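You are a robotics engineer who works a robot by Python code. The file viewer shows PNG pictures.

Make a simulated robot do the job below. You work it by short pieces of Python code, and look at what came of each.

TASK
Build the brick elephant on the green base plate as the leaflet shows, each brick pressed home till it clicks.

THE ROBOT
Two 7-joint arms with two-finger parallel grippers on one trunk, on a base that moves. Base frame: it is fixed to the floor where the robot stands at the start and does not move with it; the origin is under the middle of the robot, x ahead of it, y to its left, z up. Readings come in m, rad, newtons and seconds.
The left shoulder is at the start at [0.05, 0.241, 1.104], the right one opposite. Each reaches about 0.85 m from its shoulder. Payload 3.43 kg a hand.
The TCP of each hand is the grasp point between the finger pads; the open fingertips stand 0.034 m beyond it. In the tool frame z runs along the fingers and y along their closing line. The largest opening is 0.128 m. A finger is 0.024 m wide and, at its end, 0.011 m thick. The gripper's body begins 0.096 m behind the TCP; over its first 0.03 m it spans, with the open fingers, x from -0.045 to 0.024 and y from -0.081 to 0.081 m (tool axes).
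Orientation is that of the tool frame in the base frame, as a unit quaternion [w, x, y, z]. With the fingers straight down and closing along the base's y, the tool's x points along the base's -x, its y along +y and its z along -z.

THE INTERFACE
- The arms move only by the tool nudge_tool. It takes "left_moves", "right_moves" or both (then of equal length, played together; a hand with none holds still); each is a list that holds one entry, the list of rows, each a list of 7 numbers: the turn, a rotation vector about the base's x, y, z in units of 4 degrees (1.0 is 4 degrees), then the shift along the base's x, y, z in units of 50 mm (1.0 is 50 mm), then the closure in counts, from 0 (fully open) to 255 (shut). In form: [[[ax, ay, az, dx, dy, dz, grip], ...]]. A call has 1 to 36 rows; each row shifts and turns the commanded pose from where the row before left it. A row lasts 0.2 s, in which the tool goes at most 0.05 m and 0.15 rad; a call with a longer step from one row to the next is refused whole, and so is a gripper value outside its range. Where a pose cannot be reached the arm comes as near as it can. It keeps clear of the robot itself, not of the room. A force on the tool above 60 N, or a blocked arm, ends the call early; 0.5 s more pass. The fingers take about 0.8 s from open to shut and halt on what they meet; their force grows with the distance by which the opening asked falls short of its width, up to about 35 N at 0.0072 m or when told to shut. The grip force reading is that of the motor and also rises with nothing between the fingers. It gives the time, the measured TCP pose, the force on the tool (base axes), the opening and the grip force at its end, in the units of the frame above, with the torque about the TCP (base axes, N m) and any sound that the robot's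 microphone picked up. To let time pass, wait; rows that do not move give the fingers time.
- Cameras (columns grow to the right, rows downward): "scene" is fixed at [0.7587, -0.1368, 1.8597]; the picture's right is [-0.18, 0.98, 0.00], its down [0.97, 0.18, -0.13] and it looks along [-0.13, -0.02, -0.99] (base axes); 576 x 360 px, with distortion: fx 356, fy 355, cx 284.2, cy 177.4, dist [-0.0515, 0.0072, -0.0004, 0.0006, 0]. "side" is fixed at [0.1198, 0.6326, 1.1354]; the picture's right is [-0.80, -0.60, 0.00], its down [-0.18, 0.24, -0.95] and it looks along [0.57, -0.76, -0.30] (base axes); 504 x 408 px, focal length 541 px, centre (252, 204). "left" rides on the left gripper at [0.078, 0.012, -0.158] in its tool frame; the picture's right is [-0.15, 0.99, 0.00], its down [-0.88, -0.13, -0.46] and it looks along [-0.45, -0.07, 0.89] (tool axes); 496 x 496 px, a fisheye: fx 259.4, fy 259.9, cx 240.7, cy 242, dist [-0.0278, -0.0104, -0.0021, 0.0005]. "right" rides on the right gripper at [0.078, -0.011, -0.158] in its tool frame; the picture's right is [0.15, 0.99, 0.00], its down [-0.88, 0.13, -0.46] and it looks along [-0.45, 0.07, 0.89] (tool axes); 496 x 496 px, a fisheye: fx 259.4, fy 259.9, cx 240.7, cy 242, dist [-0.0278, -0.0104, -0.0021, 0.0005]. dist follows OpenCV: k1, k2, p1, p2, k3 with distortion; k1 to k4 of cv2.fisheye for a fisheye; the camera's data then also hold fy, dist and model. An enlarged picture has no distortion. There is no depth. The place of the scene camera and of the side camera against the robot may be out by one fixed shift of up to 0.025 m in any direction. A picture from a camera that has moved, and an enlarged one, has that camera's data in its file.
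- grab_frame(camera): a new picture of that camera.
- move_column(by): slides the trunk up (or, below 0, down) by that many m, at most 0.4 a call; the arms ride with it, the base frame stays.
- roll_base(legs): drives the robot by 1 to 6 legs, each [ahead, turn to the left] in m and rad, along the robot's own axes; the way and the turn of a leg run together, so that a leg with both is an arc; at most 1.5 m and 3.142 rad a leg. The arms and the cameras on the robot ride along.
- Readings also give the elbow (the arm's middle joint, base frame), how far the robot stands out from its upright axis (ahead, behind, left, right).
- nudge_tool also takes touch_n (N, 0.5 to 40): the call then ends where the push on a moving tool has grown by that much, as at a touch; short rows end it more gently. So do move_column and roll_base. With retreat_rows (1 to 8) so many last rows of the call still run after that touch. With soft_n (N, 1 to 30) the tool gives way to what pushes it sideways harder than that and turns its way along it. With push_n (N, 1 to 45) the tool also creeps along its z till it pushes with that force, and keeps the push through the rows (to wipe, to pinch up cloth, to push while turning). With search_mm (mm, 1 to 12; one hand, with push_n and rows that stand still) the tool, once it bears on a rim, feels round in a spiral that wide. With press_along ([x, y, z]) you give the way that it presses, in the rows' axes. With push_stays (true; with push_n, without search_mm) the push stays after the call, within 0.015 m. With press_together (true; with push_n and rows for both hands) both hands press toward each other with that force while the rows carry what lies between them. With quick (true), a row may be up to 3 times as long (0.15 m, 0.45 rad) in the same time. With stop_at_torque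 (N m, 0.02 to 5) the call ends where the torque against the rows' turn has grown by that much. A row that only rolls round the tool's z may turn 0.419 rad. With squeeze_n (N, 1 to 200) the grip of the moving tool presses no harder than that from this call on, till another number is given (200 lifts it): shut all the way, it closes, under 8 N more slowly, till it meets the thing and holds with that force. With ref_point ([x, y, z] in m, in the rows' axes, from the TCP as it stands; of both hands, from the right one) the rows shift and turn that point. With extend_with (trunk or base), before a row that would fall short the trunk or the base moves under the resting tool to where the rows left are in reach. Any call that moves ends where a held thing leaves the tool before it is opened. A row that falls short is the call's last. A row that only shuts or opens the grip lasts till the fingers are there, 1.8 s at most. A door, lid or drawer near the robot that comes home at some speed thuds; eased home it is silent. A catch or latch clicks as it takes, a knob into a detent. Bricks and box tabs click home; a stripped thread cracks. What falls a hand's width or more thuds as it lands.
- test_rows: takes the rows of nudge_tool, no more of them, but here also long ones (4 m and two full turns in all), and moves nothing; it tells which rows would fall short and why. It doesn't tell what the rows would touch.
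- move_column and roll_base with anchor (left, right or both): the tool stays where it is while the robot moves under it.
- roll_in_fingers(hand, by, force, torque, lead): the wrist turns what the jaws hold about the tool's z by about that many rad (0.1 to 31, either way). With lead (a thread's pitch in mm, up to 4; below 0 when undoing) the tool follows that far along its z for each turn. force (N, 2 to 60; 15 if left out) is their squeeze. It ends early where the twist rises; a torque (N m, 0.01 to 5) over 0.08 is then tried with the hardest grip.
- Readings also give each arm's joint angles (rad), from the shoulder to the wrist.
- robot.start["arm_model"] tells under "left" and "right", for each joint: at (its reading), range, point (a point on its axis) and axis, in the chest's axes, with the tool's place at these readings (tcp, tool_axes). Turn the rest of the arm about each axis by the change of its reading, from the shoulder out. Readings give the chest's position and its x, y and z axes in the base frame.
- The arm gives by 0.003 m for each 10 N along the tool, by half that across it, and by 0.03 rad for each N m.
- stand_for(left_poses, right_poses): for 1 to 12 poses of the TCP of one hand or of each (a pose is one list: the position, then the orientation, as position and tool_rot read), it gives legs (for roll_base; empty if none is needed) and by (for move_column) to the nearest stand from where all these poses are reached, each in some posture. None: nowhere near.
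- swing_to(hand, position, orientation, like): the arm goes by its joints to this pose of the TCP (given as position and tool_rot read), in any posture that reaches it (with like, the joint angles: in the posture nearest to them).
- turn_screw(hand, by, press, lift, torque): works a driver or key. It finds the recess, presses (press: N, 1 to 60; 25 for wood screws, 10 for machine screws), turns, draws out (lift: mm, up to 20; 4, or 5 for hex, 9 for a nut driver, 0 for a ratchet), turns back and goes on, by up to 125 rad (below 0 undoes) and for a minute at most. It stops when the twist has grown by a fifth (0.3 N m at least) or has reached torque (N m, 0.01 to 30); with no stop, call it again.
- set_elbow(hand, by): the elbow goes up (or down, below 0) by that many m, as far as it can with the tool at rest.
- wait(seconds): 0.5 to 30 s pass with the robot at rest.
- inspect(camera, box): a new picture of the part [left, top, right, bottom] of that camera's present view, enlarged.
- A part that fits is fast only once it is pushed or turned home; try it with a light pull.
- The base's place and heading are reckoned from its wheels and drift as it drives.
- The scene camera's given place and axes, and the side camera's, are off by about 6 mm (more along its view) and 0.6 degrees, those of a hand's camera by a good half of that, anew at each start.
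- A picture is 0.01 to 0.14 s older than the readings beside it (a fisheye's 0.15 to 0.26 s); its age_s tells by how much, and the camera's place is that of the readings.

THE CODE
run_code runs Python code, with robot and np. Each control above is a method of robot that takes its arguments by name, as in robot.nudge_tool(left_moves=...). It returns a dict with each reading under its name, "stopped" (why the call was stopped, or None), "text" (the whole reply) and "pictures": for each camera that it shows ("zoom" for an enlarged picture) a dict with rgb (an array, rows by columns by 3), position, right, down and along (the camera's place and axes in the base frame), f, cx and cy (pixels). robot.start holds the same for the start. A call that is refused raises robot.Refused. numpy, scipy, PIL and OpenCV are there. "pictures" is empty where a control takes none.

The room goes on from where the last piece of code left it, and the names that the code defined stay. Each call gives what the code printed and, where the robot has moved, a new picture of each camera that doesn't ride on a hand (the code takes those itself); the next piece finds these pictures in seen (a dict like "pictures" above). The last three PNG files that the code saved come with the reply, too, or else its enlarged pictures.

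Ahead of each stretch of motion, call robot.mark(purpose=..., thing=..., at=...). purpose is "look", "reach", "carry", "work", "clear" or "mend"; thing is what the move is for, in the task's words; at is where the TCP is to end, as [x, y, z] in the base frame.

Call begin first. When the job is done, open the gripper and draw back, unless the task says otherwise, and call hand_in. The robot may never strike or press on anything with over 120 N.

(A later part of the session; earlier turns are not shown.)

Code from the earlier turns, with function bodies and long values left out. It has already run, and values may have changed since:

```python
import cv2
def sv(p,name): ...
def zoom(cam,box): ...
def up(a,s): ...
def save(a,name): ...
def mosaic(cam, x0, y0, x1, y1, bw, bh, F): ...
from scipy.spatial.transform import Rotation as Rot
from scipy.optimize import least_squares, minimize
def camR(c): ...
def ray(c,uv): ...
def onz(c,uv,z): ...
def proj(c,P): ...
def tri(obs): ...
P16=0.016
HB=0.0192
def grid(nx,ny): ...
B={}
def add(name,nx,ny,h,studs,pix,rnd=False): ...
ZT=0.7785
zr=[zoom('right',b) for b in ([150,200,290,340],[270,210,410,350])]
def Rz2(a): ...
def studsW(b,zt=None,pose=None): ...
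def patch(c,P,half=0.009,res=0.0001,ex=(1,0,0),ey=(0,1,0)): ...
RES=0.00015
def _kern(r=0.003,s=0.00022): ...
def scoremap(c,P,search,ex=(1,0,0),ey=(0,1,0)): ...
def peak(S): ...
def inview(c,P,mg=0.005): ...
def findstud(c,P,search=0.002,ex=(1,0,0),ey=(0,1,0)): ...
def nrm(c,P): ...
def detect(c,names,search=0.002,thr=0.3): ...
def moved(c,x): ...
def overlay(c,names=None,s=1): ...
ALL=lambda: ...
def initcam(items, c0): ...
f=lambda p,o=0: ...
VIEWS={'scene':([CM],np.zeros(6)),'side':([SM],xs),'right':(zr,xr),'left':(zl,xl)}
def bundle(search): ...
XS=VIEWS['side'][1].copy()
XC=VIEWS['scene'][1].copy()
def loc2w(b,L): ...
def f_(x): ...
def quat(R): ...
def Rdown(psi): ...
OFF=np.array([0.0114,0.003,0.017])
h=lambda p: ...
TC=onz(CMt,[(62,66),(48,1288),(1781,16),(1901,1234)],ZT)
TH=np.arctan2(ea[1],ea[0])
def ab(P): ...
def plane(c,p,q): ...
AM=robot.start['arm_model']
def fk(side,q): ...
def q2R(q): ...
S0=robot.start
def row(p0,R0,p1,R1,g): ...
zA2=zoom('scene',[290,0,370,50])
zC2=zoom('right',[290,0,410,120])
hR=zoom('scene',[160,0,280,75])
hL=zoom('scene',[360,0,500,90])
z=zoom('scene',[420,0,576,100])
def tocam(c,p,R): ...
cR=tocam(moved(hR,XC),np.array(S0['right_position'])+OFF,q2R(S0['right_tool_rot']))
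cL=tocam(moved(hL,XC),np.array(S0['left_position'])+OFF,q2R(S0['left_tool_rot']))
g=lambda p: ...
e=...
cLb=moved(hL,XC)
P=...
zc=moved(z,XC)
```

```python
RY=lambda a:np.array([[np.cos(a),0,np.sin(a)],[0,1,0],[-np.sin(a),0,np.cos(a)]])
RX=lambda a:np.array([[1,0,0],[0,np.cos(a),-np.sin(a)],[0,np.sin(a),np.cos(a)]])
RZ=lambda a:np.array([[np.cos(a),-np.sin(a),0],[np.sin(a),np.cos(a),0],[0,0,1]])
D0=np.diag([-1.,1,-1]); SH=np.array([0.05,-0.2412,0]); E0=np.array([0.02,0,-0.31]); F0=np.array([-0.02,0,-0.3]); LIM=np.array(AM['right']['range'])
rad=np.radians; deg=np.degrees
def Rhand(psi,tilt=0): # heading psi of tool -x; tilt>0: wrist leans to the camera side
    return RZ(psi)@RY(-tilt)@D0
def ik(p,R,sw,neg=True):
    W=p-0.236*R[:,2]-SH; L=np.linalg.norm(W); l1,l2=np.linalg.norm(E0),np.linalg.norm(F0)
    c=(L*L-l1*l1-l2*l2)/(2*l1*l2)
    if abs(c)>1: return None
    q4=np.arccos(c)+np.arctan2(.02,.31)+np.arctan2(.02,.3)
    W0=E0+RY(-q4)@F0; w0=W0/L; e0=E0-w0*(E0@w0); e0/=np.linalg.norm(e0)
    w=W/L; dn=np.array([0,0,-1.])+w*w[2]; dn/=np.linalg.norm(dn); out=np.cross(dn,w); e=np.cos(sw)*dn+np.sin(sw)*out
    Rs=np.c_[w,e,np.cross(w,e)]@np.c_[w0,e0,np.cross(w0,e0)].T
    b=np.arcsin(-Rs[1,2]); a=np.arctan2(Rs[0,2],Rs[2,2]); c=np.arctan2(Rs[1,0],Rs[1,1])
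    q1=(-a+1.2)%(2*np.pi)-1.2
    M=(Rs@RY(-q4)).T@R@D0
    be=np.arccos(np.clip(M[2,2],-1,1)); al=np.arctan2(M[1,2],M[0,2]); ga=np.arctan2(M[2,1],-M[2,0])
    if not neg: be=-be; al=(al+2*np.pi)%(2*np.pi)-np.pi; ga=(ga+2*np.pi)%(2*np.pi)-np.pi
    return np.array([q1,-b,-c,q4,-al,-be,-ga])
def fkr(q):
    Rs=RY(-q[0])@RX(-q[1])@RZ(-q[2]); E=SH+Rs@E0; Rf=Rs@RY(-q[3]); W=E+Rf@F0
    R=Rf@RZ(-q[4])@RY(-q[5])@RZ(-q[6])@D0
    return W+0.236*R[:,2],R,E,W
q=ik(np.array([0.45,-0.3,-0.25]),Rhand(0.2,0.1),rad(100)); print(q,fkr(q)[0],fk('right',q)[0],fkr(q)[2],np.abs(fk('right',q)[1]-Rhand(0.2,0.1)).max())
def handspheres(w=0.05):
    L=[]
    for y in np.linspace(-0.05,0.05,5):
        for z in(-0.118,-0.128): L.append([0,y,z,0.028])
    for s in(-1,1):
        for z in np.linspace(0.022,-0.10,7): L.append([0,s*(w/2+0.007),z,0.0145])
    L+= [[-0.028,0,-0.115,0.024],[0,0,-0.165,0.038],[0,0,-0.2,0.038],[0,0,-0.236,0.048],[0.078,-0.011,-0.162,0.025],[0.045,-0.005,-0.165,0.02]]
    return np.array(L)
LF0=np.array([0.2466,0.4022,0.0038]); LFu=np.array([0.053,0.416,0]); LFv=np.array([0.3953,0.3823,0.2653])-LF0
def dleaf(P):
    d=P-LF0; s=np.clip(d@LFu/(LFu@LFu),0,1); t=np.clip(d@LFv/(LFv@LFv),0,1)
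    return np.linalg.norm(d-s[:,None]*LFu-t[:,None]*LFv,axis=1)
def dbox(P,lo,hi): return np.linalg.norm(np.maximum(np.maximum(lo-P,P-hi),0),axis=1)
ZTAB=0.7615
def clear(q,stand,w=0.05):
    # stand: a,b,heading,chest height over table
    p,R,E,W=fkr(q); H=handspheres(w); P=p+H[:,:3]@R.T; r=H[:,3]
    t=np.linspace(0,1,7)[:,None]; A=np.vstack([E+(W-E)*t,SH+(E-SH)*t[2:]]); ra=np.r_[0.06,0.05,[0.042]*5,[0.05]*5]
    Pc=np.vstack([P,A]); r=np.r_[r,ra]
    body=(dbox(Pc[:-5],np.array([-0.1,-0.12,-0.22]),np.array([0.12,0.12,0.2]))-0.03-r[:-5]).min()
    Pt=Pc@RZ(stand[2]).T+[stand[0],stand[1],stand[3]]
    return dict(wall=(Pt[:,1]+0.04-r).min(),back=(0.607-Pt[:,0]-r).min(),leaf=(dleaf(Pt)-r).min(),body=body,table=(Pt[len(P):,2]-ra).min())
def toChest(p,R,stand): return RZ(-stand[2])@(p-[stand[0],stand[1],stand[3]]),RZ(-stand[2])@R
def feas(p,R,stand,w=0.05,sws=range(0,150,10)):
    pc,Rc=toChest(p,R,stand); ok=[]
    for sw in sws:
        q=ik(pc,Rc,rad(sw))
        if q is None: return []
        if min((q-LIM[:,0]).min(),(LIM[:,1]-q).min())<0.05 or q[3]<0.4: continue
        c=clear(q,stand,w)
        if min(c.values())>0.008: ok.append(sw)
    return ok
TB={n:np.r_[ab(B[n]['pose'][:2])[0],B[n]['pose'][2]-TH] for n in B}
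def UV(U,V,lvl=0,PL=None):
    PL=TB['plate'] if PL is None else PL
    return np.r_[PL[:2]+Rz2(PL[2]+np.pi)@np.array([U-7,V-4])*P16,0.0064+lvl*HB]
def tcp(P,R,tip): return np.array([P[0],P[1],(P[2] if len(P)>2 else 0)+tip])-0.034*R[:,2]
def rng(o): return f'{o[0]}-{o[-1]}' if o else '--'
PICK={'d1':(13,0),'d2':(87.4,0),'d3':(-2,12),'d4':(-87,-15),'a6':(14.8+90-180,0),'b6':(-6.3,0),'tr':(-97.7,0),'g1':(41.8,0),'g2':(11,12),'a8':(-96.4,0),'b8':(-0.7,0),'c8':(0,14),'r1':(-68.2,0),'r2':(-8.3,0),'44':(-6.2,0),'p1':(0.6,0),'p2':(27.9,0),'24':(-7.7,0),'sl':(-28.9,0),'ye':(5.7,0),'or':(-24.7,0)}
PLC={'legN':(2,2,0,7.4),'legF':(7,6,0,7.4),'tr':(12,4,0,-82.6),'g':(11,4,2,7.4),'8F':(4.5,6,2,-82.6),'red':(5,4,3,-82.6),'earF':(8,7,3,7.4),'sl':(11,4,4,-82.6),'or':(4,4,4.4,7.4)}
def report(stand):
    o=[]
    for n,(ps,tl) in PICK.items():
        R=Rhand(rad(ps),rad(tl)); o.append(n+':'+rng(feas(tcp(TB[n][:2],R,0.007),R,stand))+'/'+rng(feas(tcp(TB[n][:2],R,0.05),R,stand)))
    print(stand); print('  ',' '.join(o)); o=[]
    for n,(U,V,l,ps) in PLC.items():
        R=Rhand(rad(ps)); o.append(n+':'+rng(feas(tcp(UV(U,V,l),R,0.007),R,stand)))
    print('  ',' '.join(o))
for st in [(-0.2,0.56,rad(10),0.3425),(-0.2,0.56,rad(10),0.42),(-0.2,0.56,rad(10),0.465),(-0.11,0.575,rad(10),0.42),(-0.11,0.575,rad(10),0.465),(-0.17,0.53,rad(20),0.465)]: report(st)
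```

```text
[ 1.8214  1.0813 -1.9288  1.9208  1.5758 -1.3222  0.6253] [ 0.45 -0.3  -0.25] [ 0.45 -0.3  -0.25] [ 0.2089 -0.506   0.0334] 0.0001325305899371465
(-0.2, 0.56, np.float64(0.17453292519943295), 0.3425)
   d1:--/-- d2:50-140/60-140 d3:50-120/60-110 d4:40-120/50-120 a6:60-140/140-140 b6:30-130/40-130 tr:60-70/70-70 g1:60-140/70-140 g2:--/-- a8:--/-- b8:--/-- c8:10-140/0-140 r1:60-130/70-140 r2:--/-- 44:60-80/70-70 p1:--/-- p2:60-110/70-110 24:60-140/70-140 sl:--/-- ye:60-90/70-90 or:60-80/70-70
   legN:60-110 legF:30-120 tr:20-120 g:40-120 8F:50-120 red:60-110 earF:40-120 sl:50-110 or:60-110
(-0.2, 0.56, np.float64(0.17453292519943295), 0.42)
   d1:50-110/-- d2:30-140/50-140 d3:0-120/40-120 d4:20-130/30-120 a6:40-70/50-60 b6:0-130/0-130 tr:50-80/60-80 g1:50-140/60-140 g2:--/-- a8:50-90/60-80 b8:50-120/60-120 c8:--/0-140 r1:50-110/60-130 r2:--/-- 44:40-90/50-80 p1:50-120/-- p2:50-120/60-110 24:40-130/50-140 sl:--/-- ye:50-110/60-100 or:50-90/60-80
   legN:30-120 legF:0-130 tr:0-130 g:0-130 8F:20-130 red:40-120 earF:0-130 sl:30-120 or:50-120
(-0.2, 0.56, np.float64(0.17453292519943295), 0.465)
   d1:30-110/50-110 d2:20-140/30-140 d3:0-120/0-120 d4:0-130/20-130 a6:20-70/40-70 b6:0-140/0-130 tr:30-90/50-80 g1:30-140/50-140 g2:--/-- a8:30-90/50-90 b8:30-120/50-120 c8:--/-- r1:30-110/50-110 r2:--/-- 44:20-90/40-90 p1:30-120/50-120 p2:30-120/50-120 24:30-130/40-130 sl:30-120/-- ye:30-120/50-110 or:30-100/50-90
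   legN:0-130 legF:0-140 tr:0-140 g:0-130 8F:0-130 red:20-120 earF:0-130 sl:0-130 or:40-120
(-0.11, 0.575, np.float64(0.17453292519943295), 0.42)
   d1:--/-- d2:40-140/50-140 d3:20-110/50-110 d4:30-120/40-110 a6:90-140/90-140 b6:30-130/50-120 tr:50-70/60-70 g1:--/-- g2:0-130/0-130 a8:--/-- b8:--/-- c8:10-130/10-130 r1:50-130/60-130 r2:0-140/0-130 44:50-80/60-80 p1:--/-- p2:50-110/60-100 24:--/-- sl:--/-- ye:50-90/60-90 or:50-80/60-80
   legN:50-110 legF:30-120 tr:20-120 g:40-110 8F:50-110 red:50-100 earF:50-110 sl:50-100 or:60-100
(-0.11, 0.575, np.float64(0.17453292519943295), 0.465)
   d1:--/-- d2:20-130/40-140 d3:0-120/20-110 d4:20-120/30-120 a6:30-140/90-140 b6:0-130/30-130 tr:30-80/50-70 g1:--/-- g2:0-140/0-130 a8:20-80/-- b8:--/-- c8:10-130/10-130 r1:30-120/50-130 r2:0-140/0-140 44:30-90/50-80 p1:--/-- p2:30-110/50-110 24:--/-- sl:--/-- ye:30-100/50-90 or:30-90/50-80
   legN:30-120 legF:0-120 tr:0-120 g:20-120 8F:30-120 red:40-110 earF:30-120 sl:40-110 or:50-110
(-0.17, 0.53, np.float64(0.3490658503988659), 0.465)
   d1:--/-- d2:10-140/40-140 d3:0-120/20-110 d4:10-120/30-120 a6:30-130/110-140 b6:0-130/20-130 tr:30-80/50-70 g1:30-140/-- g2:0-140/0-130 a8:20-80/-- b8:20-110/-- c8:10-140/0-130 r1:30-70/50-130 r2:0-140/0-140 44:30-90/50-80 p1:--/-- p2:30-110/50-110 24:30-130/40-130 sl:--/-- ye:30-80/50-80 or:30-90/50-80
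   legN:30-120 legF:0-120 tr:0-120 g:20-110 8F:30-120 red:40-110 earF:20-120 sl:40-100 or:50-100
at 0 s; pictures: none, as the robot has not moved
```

```python
M=(-0.2,0.575,rad(10),0.4625); report(M)
ST0=(-0.4464,0.6199,-TH,0.4625)
qs=np.array(S0['right_joint angles'])
R=Rhand(rad(13)); pc,Rc=toChest(tcp(TB['d1'][:2],R,0.05),R,M); print(pc)
def sim(q0,q1,stand,n=21):
    p0=fkr(q0)[0];p1=fkr(q1)[0]; dev=0; zmin=9; cl={}
    for t in np.linspace(0,1,n):
        q=q0+(q1-q0)*t; p=fkr(q)[0]; s=np.clip((p-p0)@(p1-p0)/((p1-p0)@(p1-p0)+1e-9),0,1); dev=max(dev,np.linalg.norm(p-p0-s*(p1-p0))); zmin=min(zmin,p[2])
        for k_,v in clear(q,stand,0.128).items(): cl[k_]=min(cl.get(k_,9),round(float(v),3))
    return round(dev,3),round(min(p0[2],p1[2])-zmin,3),cl
for P in (pc,np.array([0.36,-0.33,-0.33]),np.array([0.39,-0.35,-0.2])):
  for sw in (60,80,100):
    for neg in (True,False):
        q=ik(P,Rc,rad(sw),neg); print(P,sw,neg,q.round(2),sim(qs,q,ST0))
```

```text
(-0.2, 0.575, np.float64(0.17453292519943295), 0.4625)
   d1:30-110/50-110 d2:20-140/40-140 d3:0-120/0-120 d4:0-130/20-130 a6:30-70/40-70 b6:0-140/0-130 tr:30-90/50-80 g1:30-140/50-140 g2:--/-- a8:30-100/50-140 b8:30-120/50-110 c8:--/-- r1:30-110/50-120 r2:--/-- 44:20-110/40-90 p1:30-120/50-120 p2:30-120/50-120 24:30-130/50-140 sl:30-120/-- ye:30-110/50-110 or:30-110/50-90
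   legN:0-130 legF:0-140 tr:0-140 g:0-130 8F:0-130 red:20-120 earF:0-130 sl:0-130 or:40-120
[ 0.2564 -0.3073 -0.3785]
[ 0.2564 -0.3073 -0.3785] 60 True [-0.27  0.9  -0.1   2.4   0.83 -1.79  0.63] (np.float64(0.182), np.float64(0.0), {'wall': 0.046, 'back': 0.527, 'leaf': 0.401, 'body': 0.136, 'table': 0.209})
[ 0.2564 -0.3073 -0.3785] 60 False [-0.27  0.9  -0.1   2.4  -2.31  1.79 -2.51] (np.float64(0.105), np.float64(0.0), {'wall': 0.046, 'back': 0.698, 'leaf': 0.489, 'body': 0.136, 'table': 0.209})
[ 0.2564 -0.3073 -0.3785] 80 True [-0.12  1.21 -0.37  2.4   0.97 -1.53  0.83] (np.float64(0.172), np.float64(0.0), {'wall': 0.046, 'back': 0.538, 'leaf': 0.386, 'body': 0.136, 'table': 0.278})
[ 0.2564 -0.3073 -0.3785] 80 False [-0.12  1.21 -0.37  2.4  -2.17  1.53 -2.31] (np.float64(0.107), np.float64(0.0), {'wall': 0.046, 'back': 0.698, 'leaf': 0.489, 'body': 0.136, 'table': 0.278})
[ 0.2564 -0.3073 -0.3785] 100 True [ 0.97  1.42 -1.57  2.4   1.05 -1.25  1.01] (np.float64(0.155), np.float64(0.0), {'wall': 0.045, 'back': 0.57, 'leaf': 0.391, 'body': 0.136, 'table': 0.278})
[ 0.2564 -0.3073 -0.3785] 100 False [ 0.97  1.42 -1.57  2.4  -2.09  1.25 -2.13] (np.float64(0.14), np.float64(0.0), {'wall': 0.045, 'back': 0.698, 'leaf': 0.489, 'body': 0.136, 'table': 0.278})
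[ 0.36 -0.33 -0.33] 60 True [ 0.27  0.96 -0.32  2.11  1.05 -1.87  0.59] (np.float64(0.227), np.float64(0.0), {'wall': 0.024, 'back': 0.519, 'leaf': 0.39, 'body': 0.223, 'table': 0.23})
[ 0.36 -0.33 -0.33] 60 False [ 0.27  0.96 -0.32  2.11 -2.09  1.87 -2.55] (np.float64(0.118), np.float64(0.0), {'wall': 0.046, 'back': 0.698, 'leaf': 0.413, 'body': 0.223, 'table': 0.23})
[ 0.36 -0.33 -0.33] 80 True [ 0.62  1.21 -0.81  2.11  1.24 -1.59  0.72] (np.float64(0.211), np.float64(0.0), {'wall': 0.04, 'back': 0.527, 'leaf': 0.383, 'body': 0.223, 'table': 0.31})
[ 0.36 -0.33 -0.33] 80 False [ 0.62  1.21 -0.81  2.11 -1.9   1.59 -2.42] (np.float64(0.12), np.float64(0.0), {'wall': 0.046, 'back': 0.698, 'leaf': 0.413, 'body': 0.223, 'table': 0.31})
[ 0.36 -0.33 -0.33] 100 True [ 1.57  1.28 -1.9   2.11  1.39 -1.29  0.8 ] (np.float64(0.192), np.float64(0.0), {'wall': 0.034, 'back': 0.536, 'leaf': 0.36, 'body': 0.223, 'table': 0.326})
[ 0.36 -0.33 -0.33] 100 False [ 1.57  1.28 -1.9   2.11 -1.75  1.29 -2.34] (np.float64(0.131), np.float64(0.0), {'wall': 0.043, 'back': 0.698, 'leaf': 0.413, 'body': 0.223, 'table': 0.326})
[ 0.39 -0.35 -0.2 ] 60 True [ 0.76  1.05 -0.44  2.02  1.38 -2.07  0.65] (np.float64(0.283), np.float64(-0.0), {'wall': -0.013, 'back': 0.536, 'leaf': 0.424, 'body': 0.233, 'table': 0.298})
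[ 0.39 -0.35 -0.2 ] 60 False [ 0.76  1.05 -0.44  2.02 -1.76  2.07 -2.49] (np.float64(0.111), np.float64(0.001), {'wall': 0.046, 'back': 0.694, 'leaf': 0.448, 'body': 0.252, 'table': 0.298})
[ 0.39 -0.35 -0.2 ] 80 True [ 1.27  1.27 -1.1   2.02  1.57 -1.77  0.68] (np.float64(0.26), np.float64(0.0), {'wall': 0.008, 'back': 0.548, 'leaf': 0.419, 'body': 0.235, 'table': 0.377})
[ 0.39 -0.35 -0.2 ] 80 False [ 1.27  1.27 -1.1   2.02 -1.57  1.77 -2.46] (np.float64(0.115), np.float64(0.001), {'wall': 0.044, 'back': 0.694, 'leaf': 0.448, 'body': 0.252, 'table': 0.377})
[ 0.39 -0.35 -0.2 ] 100 True [ 2.23  1.24 -2.21  2.02  1.75 -1.47  0.65] (np.float64(0.226), np.float64(0.0), {'wall': 0.012, 'back': 0.524, 'leaf': 0.385, 'body': 0.241, 'table': 0.403})
[ 0.39 -0.35 -0.2 ] 100 False [ 2.23  1.24 -2.21  2.02 -1.39  1.47 -2.49] (np.float64(0.117), np.float64(0.008), {'wall': 0.043, 'back': 0.694, 'leaf': 0.445, 'body': 0.252, 'table': 0.403})
at 0 s; pictures: none, as the robot has not moved
```

```python
fA=zoom('right',[105,180,188,263]); fB=zoom('right',[300,205,383,288])
save(up(fA['rgb'],2),'a.png'); save(up(fB['rgb'],2),'b.png')
pT=np.array(S0['right_position']);RT=q2R(S0['right_tool_rot'])
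ct=tocam(fA,pT,RT); print(ct['position'],camR(ct).T)
for c in(fA,fB):
    c=tocam(c,pT,RT); print(proj(c,[[x,y,0.034] for y in(-0.064,0.064) for x in(0.012,-0.012)])*2+0.5)
```

```text
[ 0.0768 -0.0119 -0.1573] [[ 0.147   0.9891 -0.0016]
 [-0.8795  0.13   -0.4578]
 [-0.4526  0.0687  0.8891]]
[[ 721.6378  243.4759]
 [ 720.0941  528.0185]
 [2325.7116  470.5622]
 [2243.385   732.0527]]
[[-1375.6975   -35.1109]
 [-1377.2291   247.1891]
 [  215.7339   190.1857]
 [  134.056    449.6153]]
at 0 s; pictures: a.png, b.png
```

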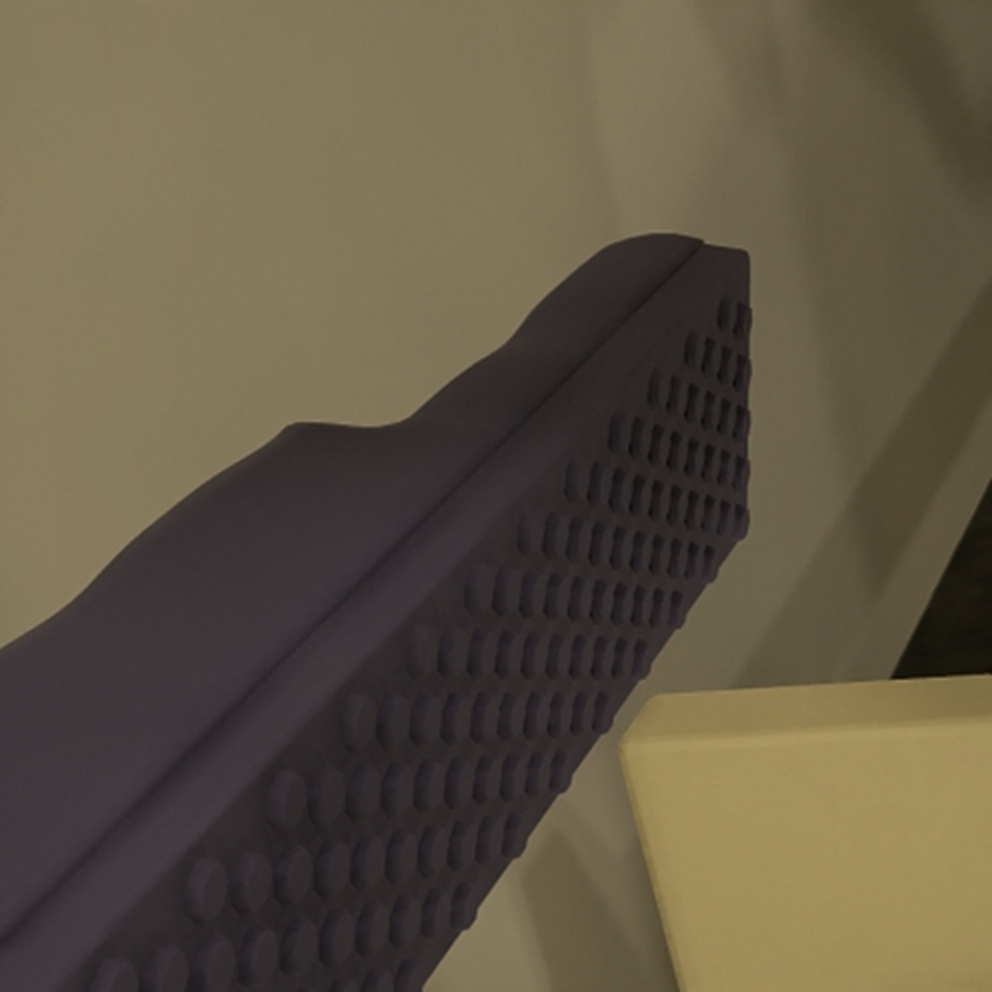

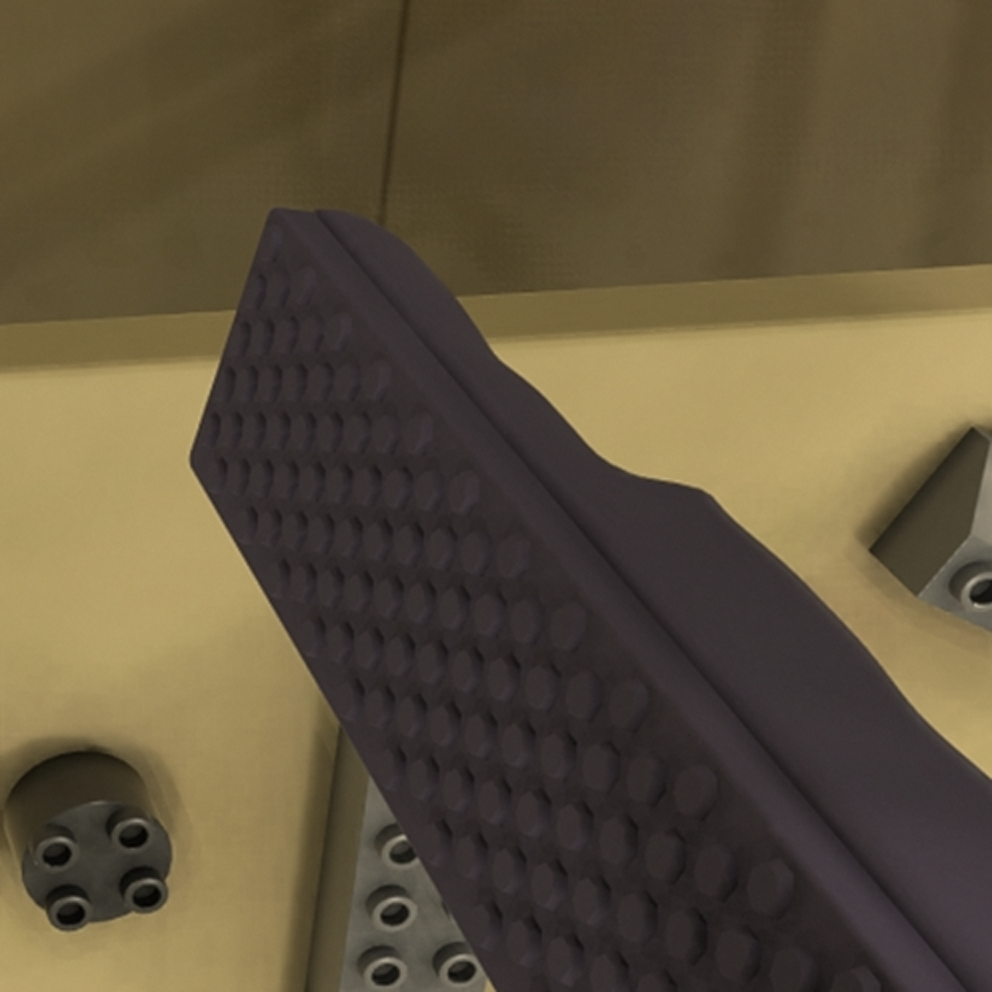

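```python
Rt0=np.array(AM['right']['tool_axes']).T; U_,_,V_=np.linalg.svd(Rt0); Rt0=U_@V_
RMN=Rt0.T@camR(fA); PMN=np.array([0.078,-0.011,-0.158])
def toolpose(c):
    R=camR(c)@RMN.T; return np.array(c['position'])-R@PMN,R
def intool(c,x=None):
    d=dict(c); d['position']=PMN.copy(); d['right'],d['down'],d['along']=RMN.T
    return moved(d,XHE if x is None else x)
def fingres(x,hw=0.064):
    a,b=intool(fA,x),intool(fB,x); e=[]
    e+=list((proj(a,[[0.012,-hw,0.034],[-0.012,-hw,0.034]])-h([(749,249),(745,535)])).ravel())
    e+=list((proj(b,[[0.012,hw,0.034],[-0.012,hw,0.034]])-h([(271,207),(189,462)])).ravel())
    for c,y,p in((a,-hw,(420,991)),(b,hw,(492,990))):
        u=proj(c,[[-0.012,y,0.034],[-0.012,y,-0.03]]); d=u[1]-u[0]; d/=np.linalg.norm(d); v=h(p)-u[0]; e.append(0.5*(d[0]*v[1]-d[1]*v[0]))
    return np.array(e)
for hw in(0.0635,0.064,0.0645):
    r=least_squares(lambda x:np.r_[fingres(x,hw),x[:3]/0.0035,x[3:]/0.006],np.zeros(6),x_scale=0.001); print(hw,r.x,r.fun.round(1))
    if hw==0.064: XHE=r.x.copy()
pl=np.array(S0['left_position']);Rl=q2R(S0['left_tool_rot'])
n=12; s=np.diff((1-np.cos(np.linspace(0,np.pi,n+1)))/2)
lrows=[[0,0,0]+list((np.array([0.30,0.42,pl[2]])-pl)*si/0.05)+[0] for si in s]
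print(robot.test_rows(left_moves=[lrows])['text'])
```

```text
0.0635 [-0.0035 -0.0025  0.0058  0.0051  0.0007  0.0001] [ 0.1 -1.5  0.4  1.4  0.8 -3.  -1.6  2.7  0.8 -0.6 -1.  -0.7  1.7  0.9  0.1  0. ]
0.064 [-0.0028 -0.0027  0.0044  0.005   0.0002 -0.    ] [-0.  -0.9  0.3  0.8  0.7 -2.4 -1.3  2.3  0.6 -0.3 -0.8 -0.8  1.3  0.8  0.  -0. ]
0.0645 [-0.0022 -0.0028  0.003   0.0048 -0.0002 -0.0001] [-0.1 -0.3  0.3  0.3  0.6 -1.8 -1.1  1.8  0.5 -0.1 -0.6 -0.8  0.9  0.8 -0.  -0. ]
left hand would fall short: row 11, 12 (row 11: joint 1, 6 at its end (1 is at the shoulder); short by 0.014 m and 0.0 rad; another posture of the arm reaches the last pose; with extend_with the robot looks for a place from which the rows are in reach)
at 0 s; pictures: scene, side
```

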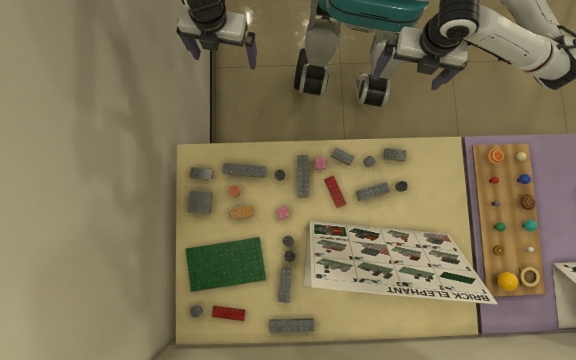

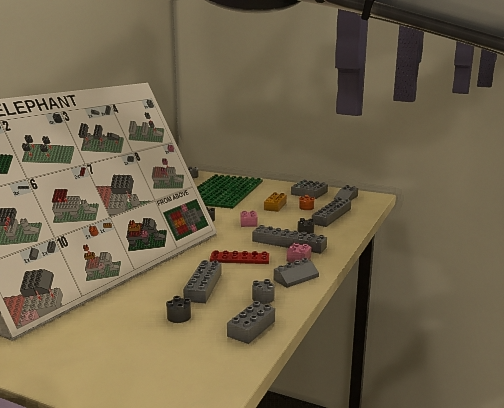

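```python
def G(w): return int(round(np.clip(255*(1-w/0.128),0,255)))
lrows=[[0,0,0]+list((np.array([0.31,0.42,pl[2]-0.09])-pl)*si/0.05)+[0] for si in s]
tt=robot.test_rows(left_moves=[lrows])['text']; print(tt)
if 'every row' in tt:
    robot.mark(purpose='reach',thing='first dark round brick (trunk up, left hand out of the way)',at=[0.386,-0.352,1.175])
    r=robot.move_column(by=0.12); print(r['text'])
    r=robot.nudge_tool(left_moves=[lrows],right_moves=[[[0,0,0,0,0,0,G(0.046)]]*n]); print(r['text'])
```

```text
every row is in reach
time: 2.0
left_position: [0.3647, 0.0803, 1.1917]
left_tool_rot: [0.0, 0.0, 1.0, -0.001]
left_ft_force: [0.0, 0.0, 0.0]
left_moment: [-0.01, 0.01, 0.03]
left_width: 0.128
left_grip_force: 0.0
left_joint angles: [1.796, 0.415, -1.157, 1.817, -1.22, 1.995, -1.62]
left_elbow: [0.3318, 0.3484, 1.2993]
right_position: [0.3867, -0.3522, 1.1728]
right_tool_rot: [-0.001, 0.0, 1.0, -0.001]
right_ft_force: [0.0, 0.2, -0.4]
right_moment: [0.01, 0.01, -0.01]
right_width: 0.128
right_grip_force: 0.2
right_joint angles: [-0.248, 2.227, 0.461, 1.845, -0.923, 1.529, -2.646]
right_elbow: [0.116, -0.4807, 1.4121]
trunk travel left (down, up): [-0.395, 0.006]
robot x, y, heading: [0.0002, -0.0, 0.001]
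stands out: [0.433, 0.28, 0.414, 0.556]
chest position: [0.0008, -0.0002, 1.2244]
chest axes: [[1.0, 0.0, -0.0002], [0.0, 1.0, 0.0001], [0.0002, -0.0001, 1.0]]
time: 4.9
left_position: [0.31, 0.4198, 1.1008]
left_tool_rot: [0.0, 0.0, 1.0, -0.002]
left_ft_force: [-1.5, -0.6, 0.1]
left_moment: [-0.02, 0.04, 0.0]
left_width: 0.128
left_grip_force: 0.1
left_joint angles: [1.824, 1.592, -1.414, 2.11, -1.354, 1.922, -2.587]
left_elbow: [0.0622, 0.552, 1.2302]
right_position: [0.3865, -0.3522, 1.1731]
right_tool_rot: [-0.001, 0.0, 1.0, 0.0]
right_ft_force: [-0.4, 0.4, -0.5]
right_moment: [0.0, 0.0, 0.0]
right_width: 0.0463
right_grip_force: 0.1
right_joint angles: [-0.246, 2.225, 0.463, 1.843, -0.922, 1.531, -2.648]
right_elbow: [0.1148, -0.4826, 1.4098]
left joints allow a turn about the tool's z of: [0.349, -5.585]
right joints allow a turn about the tool's z of: [5.76, -0.349]
trunk travel left (down, up): [-0.395, 0.006]
robot x, y, heading: [0.0002, -0.0, 0.001]
stands out: [0.433, 0.28, 0.612, 0.556]
chest position: [0.0004, -0.0011, 1.2241]
chest axes: [[1.0, 0.0, 0.0], [0.0, 1.0, 0.0], [0.0, 0.0, 1.0]]
at 5 s; pictures: scene, side
```

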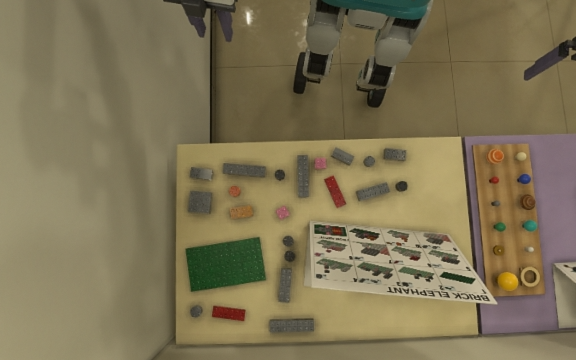

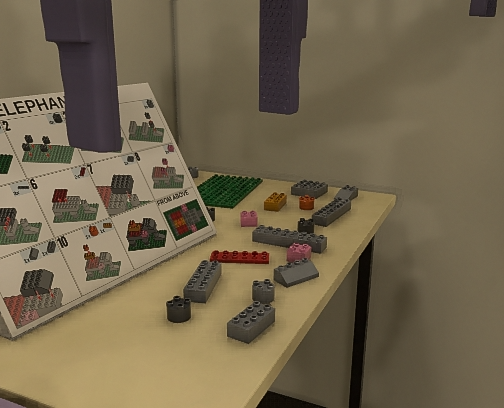

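```python
# ---- switch to table coordinates W (a,b,z over table)
RTW=RZ(-TH); tTW=-RTW@np.r_[TC[0,:2],ZT]
def xf(c,R,t):
    d=dict(c); d['position']=R@np.array(c['position'])+t
    d['right'],d['down'],d['along']=(R@camR(c)).T; return d
def sceneW(c): return xf(moved(c,XC),RTW,tTW)
def sideW(c): return xf(moved(c,XS),RTW,tTW)
obs0=xf(moved(zr[0],VIEWS['right'][1]),RTW,tTW)
for n_ in B: B[n_]['pose']=TB[n_].copy()
ZT_T=ZT; ZT=0.0
def withpose(c,R,p):
    d=dict(c); d['position']=np.array(p); d['right'],d['down'],d['along']=R.T; return d
def mount(x=None):
    x=XHE if x is None else x
    return Rot.from_rotvec(x[3:]).as_matrix()@RMN,PMN+x[:3]
def cam_from_tool(p,R,x=None): Rm,pm=mount(x); return R@Rm,p+R@pm
def tool_from_cam(c,x=None):
    Rm,pm=mount(x); R=camR(c)@Rm.T; return np.array(c['position'])-R@pm,R
class St: pass
S=St(); S.obs=[]; S.epoch=0
pb,Rb=toolpose(zr[0]); pw,Rw=tool_from_cam(obs0)
S.obs.append(dict(ep=0,pb=pb,Rb=Rb,cam=(camR(obs0),obs0['position']),n=53))
def setWB(pb,Rb,pw,Rw):
    Rr=Rw@Rb.T; yaw=np.arctan2(Rr[1,0]-Rr[0,1],Rr[0,0]+Rr[1,1]); S.R=RZ(yaw); S.t=pw-S.R@pb; return deg(Rot.from_matrix(Rr@S.R.T).as_rotvec())
print(setWB(pb,Rb,pw,Rw),S.t,deg(np.arctan2(S.R[1,0],S.R[0,0])))
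FK_=np.array([[259.4,0,240.7],[0,259.9,242.],[0,0,1]]); FD_=np.array([-0.0278,-0.0104,-0.0021,0.0005])
def fishpx(Rc,pc,P):
    q=(np.atleast_2d(P)-pc)@Rc; r=np.hypot(q[:,0],q[:,1]); th=np.arctan2(r,q[:,2]); td=th*(1+FD_[0]*th**2+FD_[1]*th**4+FD_[2]*th**6+FD_[3]*th**8)
    return np.c_[240.7+259.4*td*q[:,0]/r,242+259.9*td*q[:,1]/r]
def now():
    c=robot.grab_frame(camera='right')['pictures']['right']; S.raw=c; S.pb,S.Rb=toolpose(c); S.p=S.R@S.pb+S.t; S.Rw=S.R@S.Rb; return S.p,S.Rw
def shot(P,margin=14,minsize=83):
    Rc,pc=cam_from_tool(S.p,S.Rw); uv=fishpx(Rc,pc,P); lo=uv.min(0)-margin; hi=uv.max(0)+margin; sz=min(max((hi-lo).max(),minsize),300); c=np.clip((lo+hi)/2,sz/2,496-sz/2)
    z=zoom('right',np.round(np.r_[c-sz/2,c+sz/2])); return withpose(z,Rc,pc)
def vote(c,Ps,search):
    acc=0;n=0
    for P in Ps:
        if inview(c,P): Sm,m=scoremap(c,P,search); acc=acc+np.maximum(cv2.dilate(Sm,np.ones((5,5),np.uint8)),0)**2; n+=1
    j,i=np.unravel_index(cv2.GaussianBlur(acc,(0,0),1.5).argmax(),acc.shape); return np.array([(i-m)*RES,(j-m)*RES,0])
def locate(cs,names,search=0.004,prior=(0.003,0.004),thr=0.6,skip=()):
    # camera pose in W from the known studs; cs share one pose
    pts=[(n,i,P) for n in names for i,P in enumerate(studsW(B[n])) if (n,i) not in skip]
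    c0=cs[0]; x=np.zeros(6)
    if search>0.0015:
        vis=[p[2] for p in pts if inview(c0,p[2])]; x[:3]=-vote(c0,vis[::max(1,len(vis)//40)],search)
    for it,sr in enumerate((0.002,0.0008)):
        Pm=[];N=[];ids=[]
        for c in cs:
            cm=moved(c,x)
            for n,i,P in pts:
                Q,sc=findstud(cm,P,sr)
                if sc>thr: Pm.append(P); N.append(nrm(cm,Q)[0]); ids.append((n,i))
        if len(Pm)<3: print('few studs',len(Pm)); return None
        Pm=np.array(Pm);N=np.array(N); ctr=Pm.mean(0)
        dist=((Pm-c0['position'])@camR(c0))[:,2:]
        f=lambda x:np.r_[((nrm(moved(c0,x),Pm)-N)*dist/0.00006).ravel(),x[:3]/max(prior[0],search)*0.5,x[3:]/prior[1]]
        r=least_squares(f,x,loss='soft_l1',x_scale=0.001); x=r.x
    e=r.fun[:-6]*0.06
    return dict(cs=[moved(c,x) for c in cs],x=x,n=len(Pm),rms=np.sqrt(np.mean(e**2)),med=np.median(np.abs(e)),ids=ids,P=Pm,N=N)
def register(L,keep=True):
    c=L['cs'][0]; pw,Rw=tool_from_cam(c); d=pw-S.p; dr=deg(Rot.from_matrix(Rw@S.Rw.T).as_rotvec())
    if keep: S.obs.append(dict(ep=S.epoch,pb=S.pb,Rb=S.Rb,cam=(camR(c),c['position']),n=L['n'],P=L['P'],N=L['N']))
    print(f"studs {L['n']} rms {L['rms']:.3f} med {L['med']:.3f} | tool seen-expected mm {(d*1000).round(2)} deg {dr.round(2)}")
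    return pw,Rw
now(); cs=[shot(np.vstack([studsW(B[n]) for n in nn])) for nn in(['a8','tr','or','d1'],['44','ye','or'],['b8','p1','r1','sl'])]
L=locate(cs,list(B)); register(L)
save(np.hstack([overlay(c) for c in L['cs']]),'a.png')
fC=zoom('right',[180,190,290,300]); save(up(fC['rgb'],2),'b.png')
print(proj(intool(fC),[[x,y,0.034] for y in(-0.0231,0.0231) for x in(0.012,-0.012)])*2+0.5)
```

```text
[ 0.0005 -0.1071  0.    ] [-0.449   0.6233 -0.7568] -12.439980814294476
studs 113 rms 0.065 med 0.033 | tool seen-expected mm [-0.65 -0.14 -0.81] deg [ 0.05 -0.1   0.12]
[[343.512  109.4925]
 [315.4979 360.278 ]
 [868.1211 185.0902]
 [813.3124 428.4764]]
at 5 s; pictures: a.png, b.png
```

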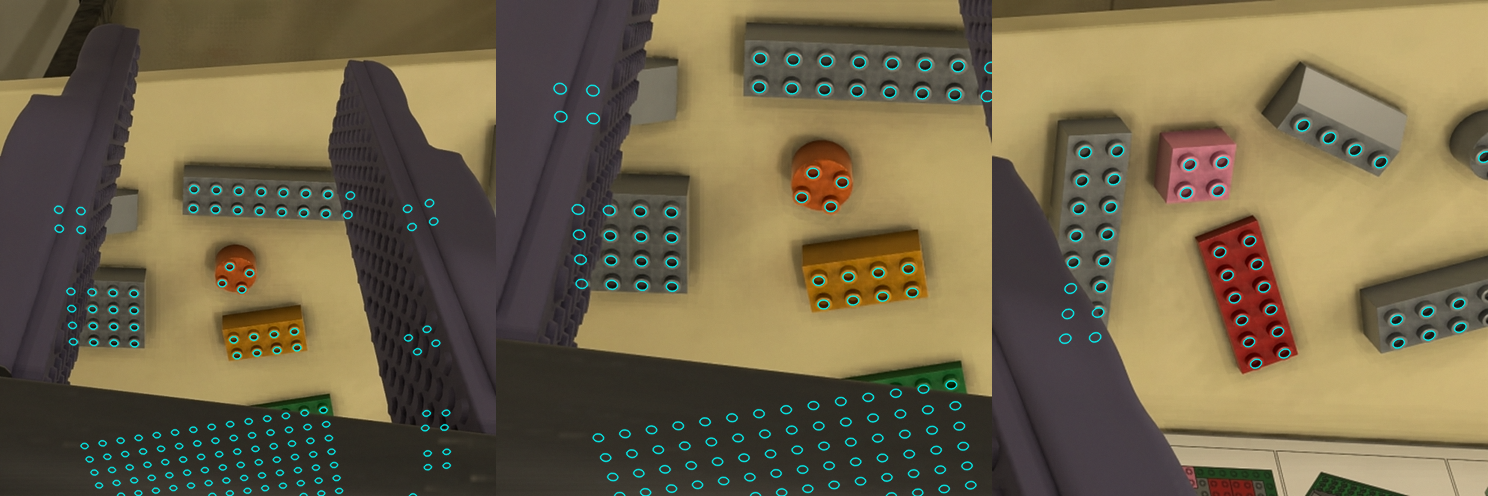

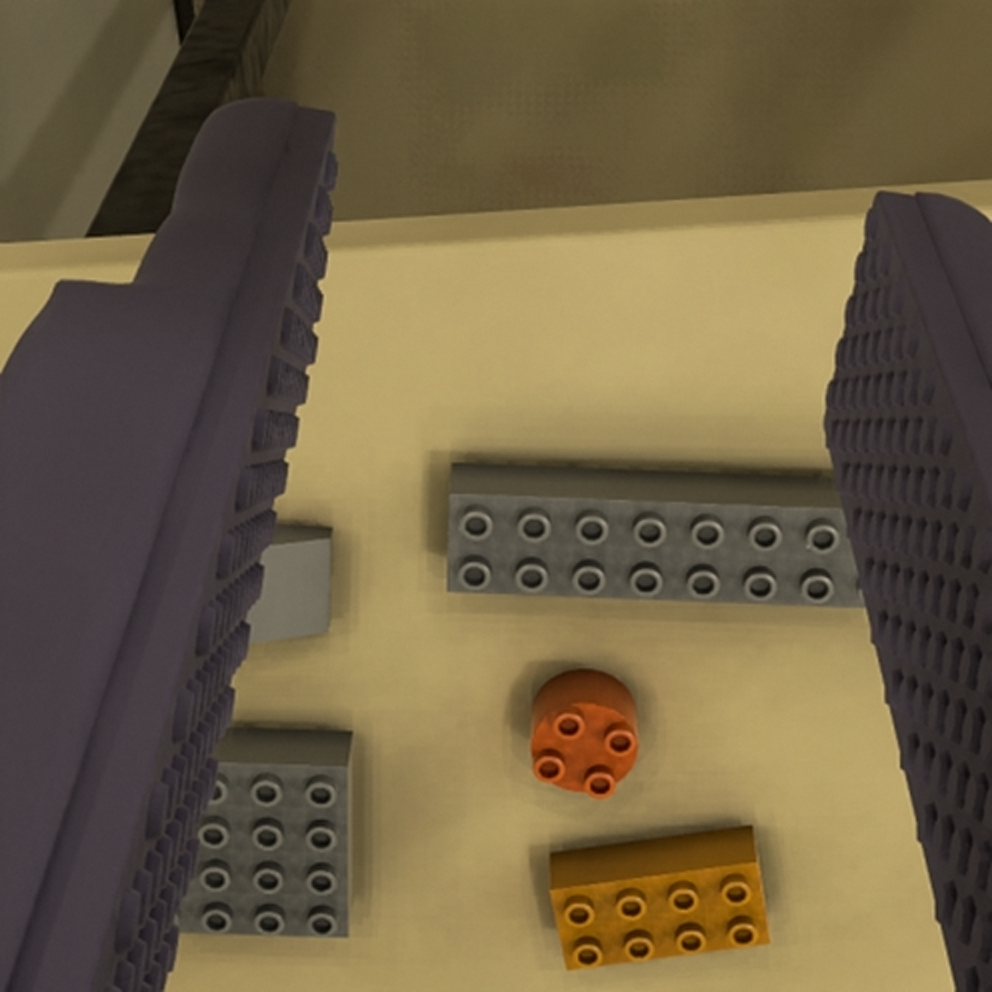

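```python
def fingres(x,bump,hx):
    hw=0.064+bump; a,b,c=intool(fA,x),intool(fB,x),intool(fC,x); e=[]
    e+=list((proj(a,[[hx,-hw,0.034],[-hx,-hw,0.034]])-h([(748,249),(744,535)])).ravel())
    e+=list((proj(b,[[hx,hw,0.034],[-hx,hw,0.034]])-h([(271,207),(189,462)])).ravel())
    h2=0.128*(1-163/255)/2+bump
    e+=list((proj(c,[[hx,-h2,0.034],[hx,h2,0.034]])-h([(335,111),(876,191)])).ravel())
    for c,y,p in((a,-hw,(420,991)),(b,hw,(492,990))):
        u=proj(c,[[-hx,y,0.034],[-hx,y,-0.03]]); d=u[1]-u[0]; d/=np.linalg.norm(d); v=h(p)-u[0]; e.append(0.5*(d[0]*v[1]-d[1]*v[0]))
    return np.array(e)
r=least_squares(lambda x:np.r_[fingres(x[:6],x[6],x[7]),x[:3]/0.0035,x[3:6]/0.006],np.r_[XHE,0.0007,0.012],x_scale=0.001); print(r.x*1000,r.fun.round(1))
XHE=r.x[:6].copy(); FB=r.x[6:].copy()
pw,Rw=tool_from_cam(L['cs'][0]); print(setWB(S.pb,S.Rb,pw,Rw),S.t,deg(np.arctan2(S.R[1,0],S.R[0,0])))
R=Rhand(rad(13)); pc,Rc=toChest(tcp(TB['d1'][:2],R,0.055),R,M)
q=ik(pc,Rc,rad(75)); print(q,sim(np.array([-0.246,2.225,0.463,1.843,-0.922,1.531,-2.648]),q,ST0))
P=pc+[0,0,1.224]
robot.mark(purpose='reach',thing='first dark round brick',at=[float(v) for v in P])
try:
    r=robot.swing_to(hand='right',position=[float(v) for v in P],orientation=[float(v) for v in quat(Rc)],like=[float(v) for v in q]); print(r['text'])
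except robot.Refused as e: print('refused',e)
```

```text
[-1.1788 -3.187   1.3358  3.7699 -1.5429 -0.8064  1.18   11.9185] [-0.1  0.8  0.2 -0.9  0.5 -0.4 -0.7  0.9 -0.3  0.3 -0.  -0.6  0.2  0.4 -0.3 -0.9  0.4  0.6 -0.3 -0.1]
[ 0.0056  0.0134 -0.    ] [-0.4488  0.6227 -0.7608] -12.362489870039951
[-0.1834  1.139  -0.2612  2.4067  0.9545 -1.6033  0.7907] (np.float64(0.173), np.float64(0.0), {'wall': 0.046, 'back': 0.533, 'leaf': 0.39, 'body': 0.135, 'table': 0.267})
time: 9.5
left_position: [0.3102, 0.4196, 1.1012]
left_tool_rot: [0.0, 0.0, 1.0, -0.001]
left_ft_force: [0.2, -0.5, 0.4]
left_moment: [0.04, 0.03, 0.04]
left_width: 0.128
left_grip_force: 0.1
left_joint angles: [1.826, 1.59, -1.412, 2.108, -1.354, 1.925, -2.583]
left_elbow: [0.0632, 0.5483, 1.2279]
right_position: [0.2566, -0.3072, 0.8512]
right_tool_rot: [-0.001, -0.025, 1.0, 0.0]
right_ft_force: [-0.6, 0.3, -0.2]
right_moment: [0.02, 0.01, -0.03]
right_width: 0.0463
right_grip_force: 0.1
right_joint angles: [-0.18, 1.14, -0.264, 2.41, 0.958, -1.607, 0.798]
right_elbow: [0.0467, -0.5248, 1.088]
trunk travel left (down, up): [-0.395, 0.006]
robot x, y, heading: [0.0002, -0.0, 0.001]
stands out: [0.357, 0.28, 0.612, 0.594]
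chest position: [-0.0001, 0.0005, 1.2232]
chest axes: [[1.0, 0.0, 0.0], [0.0, 1.0, 0.0], [0.0, 0.0, 1.0]]
at 10 s; pictures: scene, side
```

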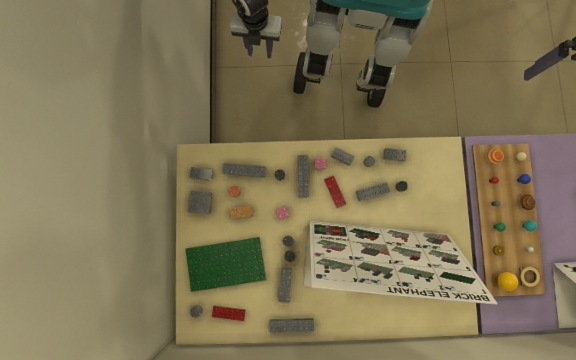

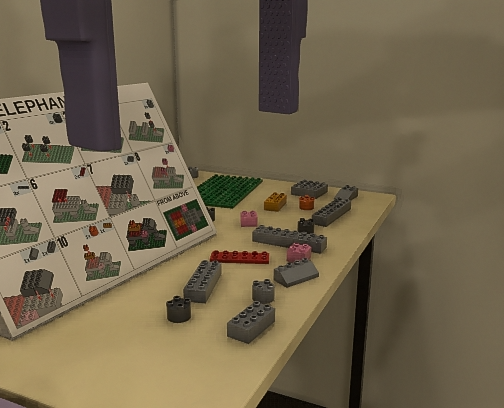

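```python
def rollsim(st,legs):
    a,b,hd=st
    for d,t in legs:
        for i in range(50): hd+=t/100; a+=d/50*np.cos(hd); b+=d/50*np.sin(hd); hd+=t/100
    return a,b,deg(hd)
hd0=np.arctan2(S.R[1,0],S.R[0,0])+0.001
legs=[[0.155,0.0],[0.102,float(rad(10)-hd0)]]
print(rollsim((S.t[0],S.t[1],hd0),legs))
Pd=S.R.T@(tcp(TB['d1'][:2],R,0.055)-S.t)
robot.mark(purpose='reach',thing='first dark round brick',at=[float(v) for v in Pd])
r=robot.roll_base(legs=legs); print(r['text']); S.r=r; S.epoch=1
now(); print(S.p)
c=shot(np.vstack([studsW(B[n]) for n in['d1','p2']]),40); save(overlay(c,s=1.6),'a.png')
```

```text
(np.float64(-0.19602822770761488), np.float64(0.5876477557177144), np.float64(9.999999999999991))
time: 12.4
left_position: [0.3862, 0.5251, 1.1016]
left_tool_rot: [0.001, -0.191, 0.982, -0.001]
left_ft_force: [0.3, 0.1, -0.1]
left_moment: [0.0, 0.01, 0.03]
left_width: 0.128
left_grip_force: 0.1
left_joint angles: [1.824, 1.59, -1.412, 2.108, -1.354, 1.925, -2.585]
left_elbow: [0.1038, 0.5564, 1.2283]
right_position: [0.6075, -0.1693, 0.8507]
right_tool_rot: [0.0, -0.214, 0.977, -0.001]
right_ft_force: [-0.2, -0.2, -0.6]
right_moment: [0.02, -0.02, 0.02]
right_width: 0.0463
right_grip_force: 0.0
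right_joint angles: [-0.18, 1.141, -0.262, 2.409, 0.96, -1.606, 0.796]
right_elbow: [0.4906, -0.4481, 1.0869]
trunk travel left (down, up): [-0.394, 0.007]
robot x, y, heading: [0.2526, 0.0218, 0.381]
stands out: [0.357, 0.28, 0.612, 0.594]
chest position: [0.2552, 0.0196, 1.2232]
chest axes: [[0.9273, 0.3744, -0.0002], [-0.3744, 0.9273, -0.0001], [0.0001, 0.0002, 1.0]]
[0.1084 0.3262 0.0905]
at 12 s; pictures: scene, side, a.png
```

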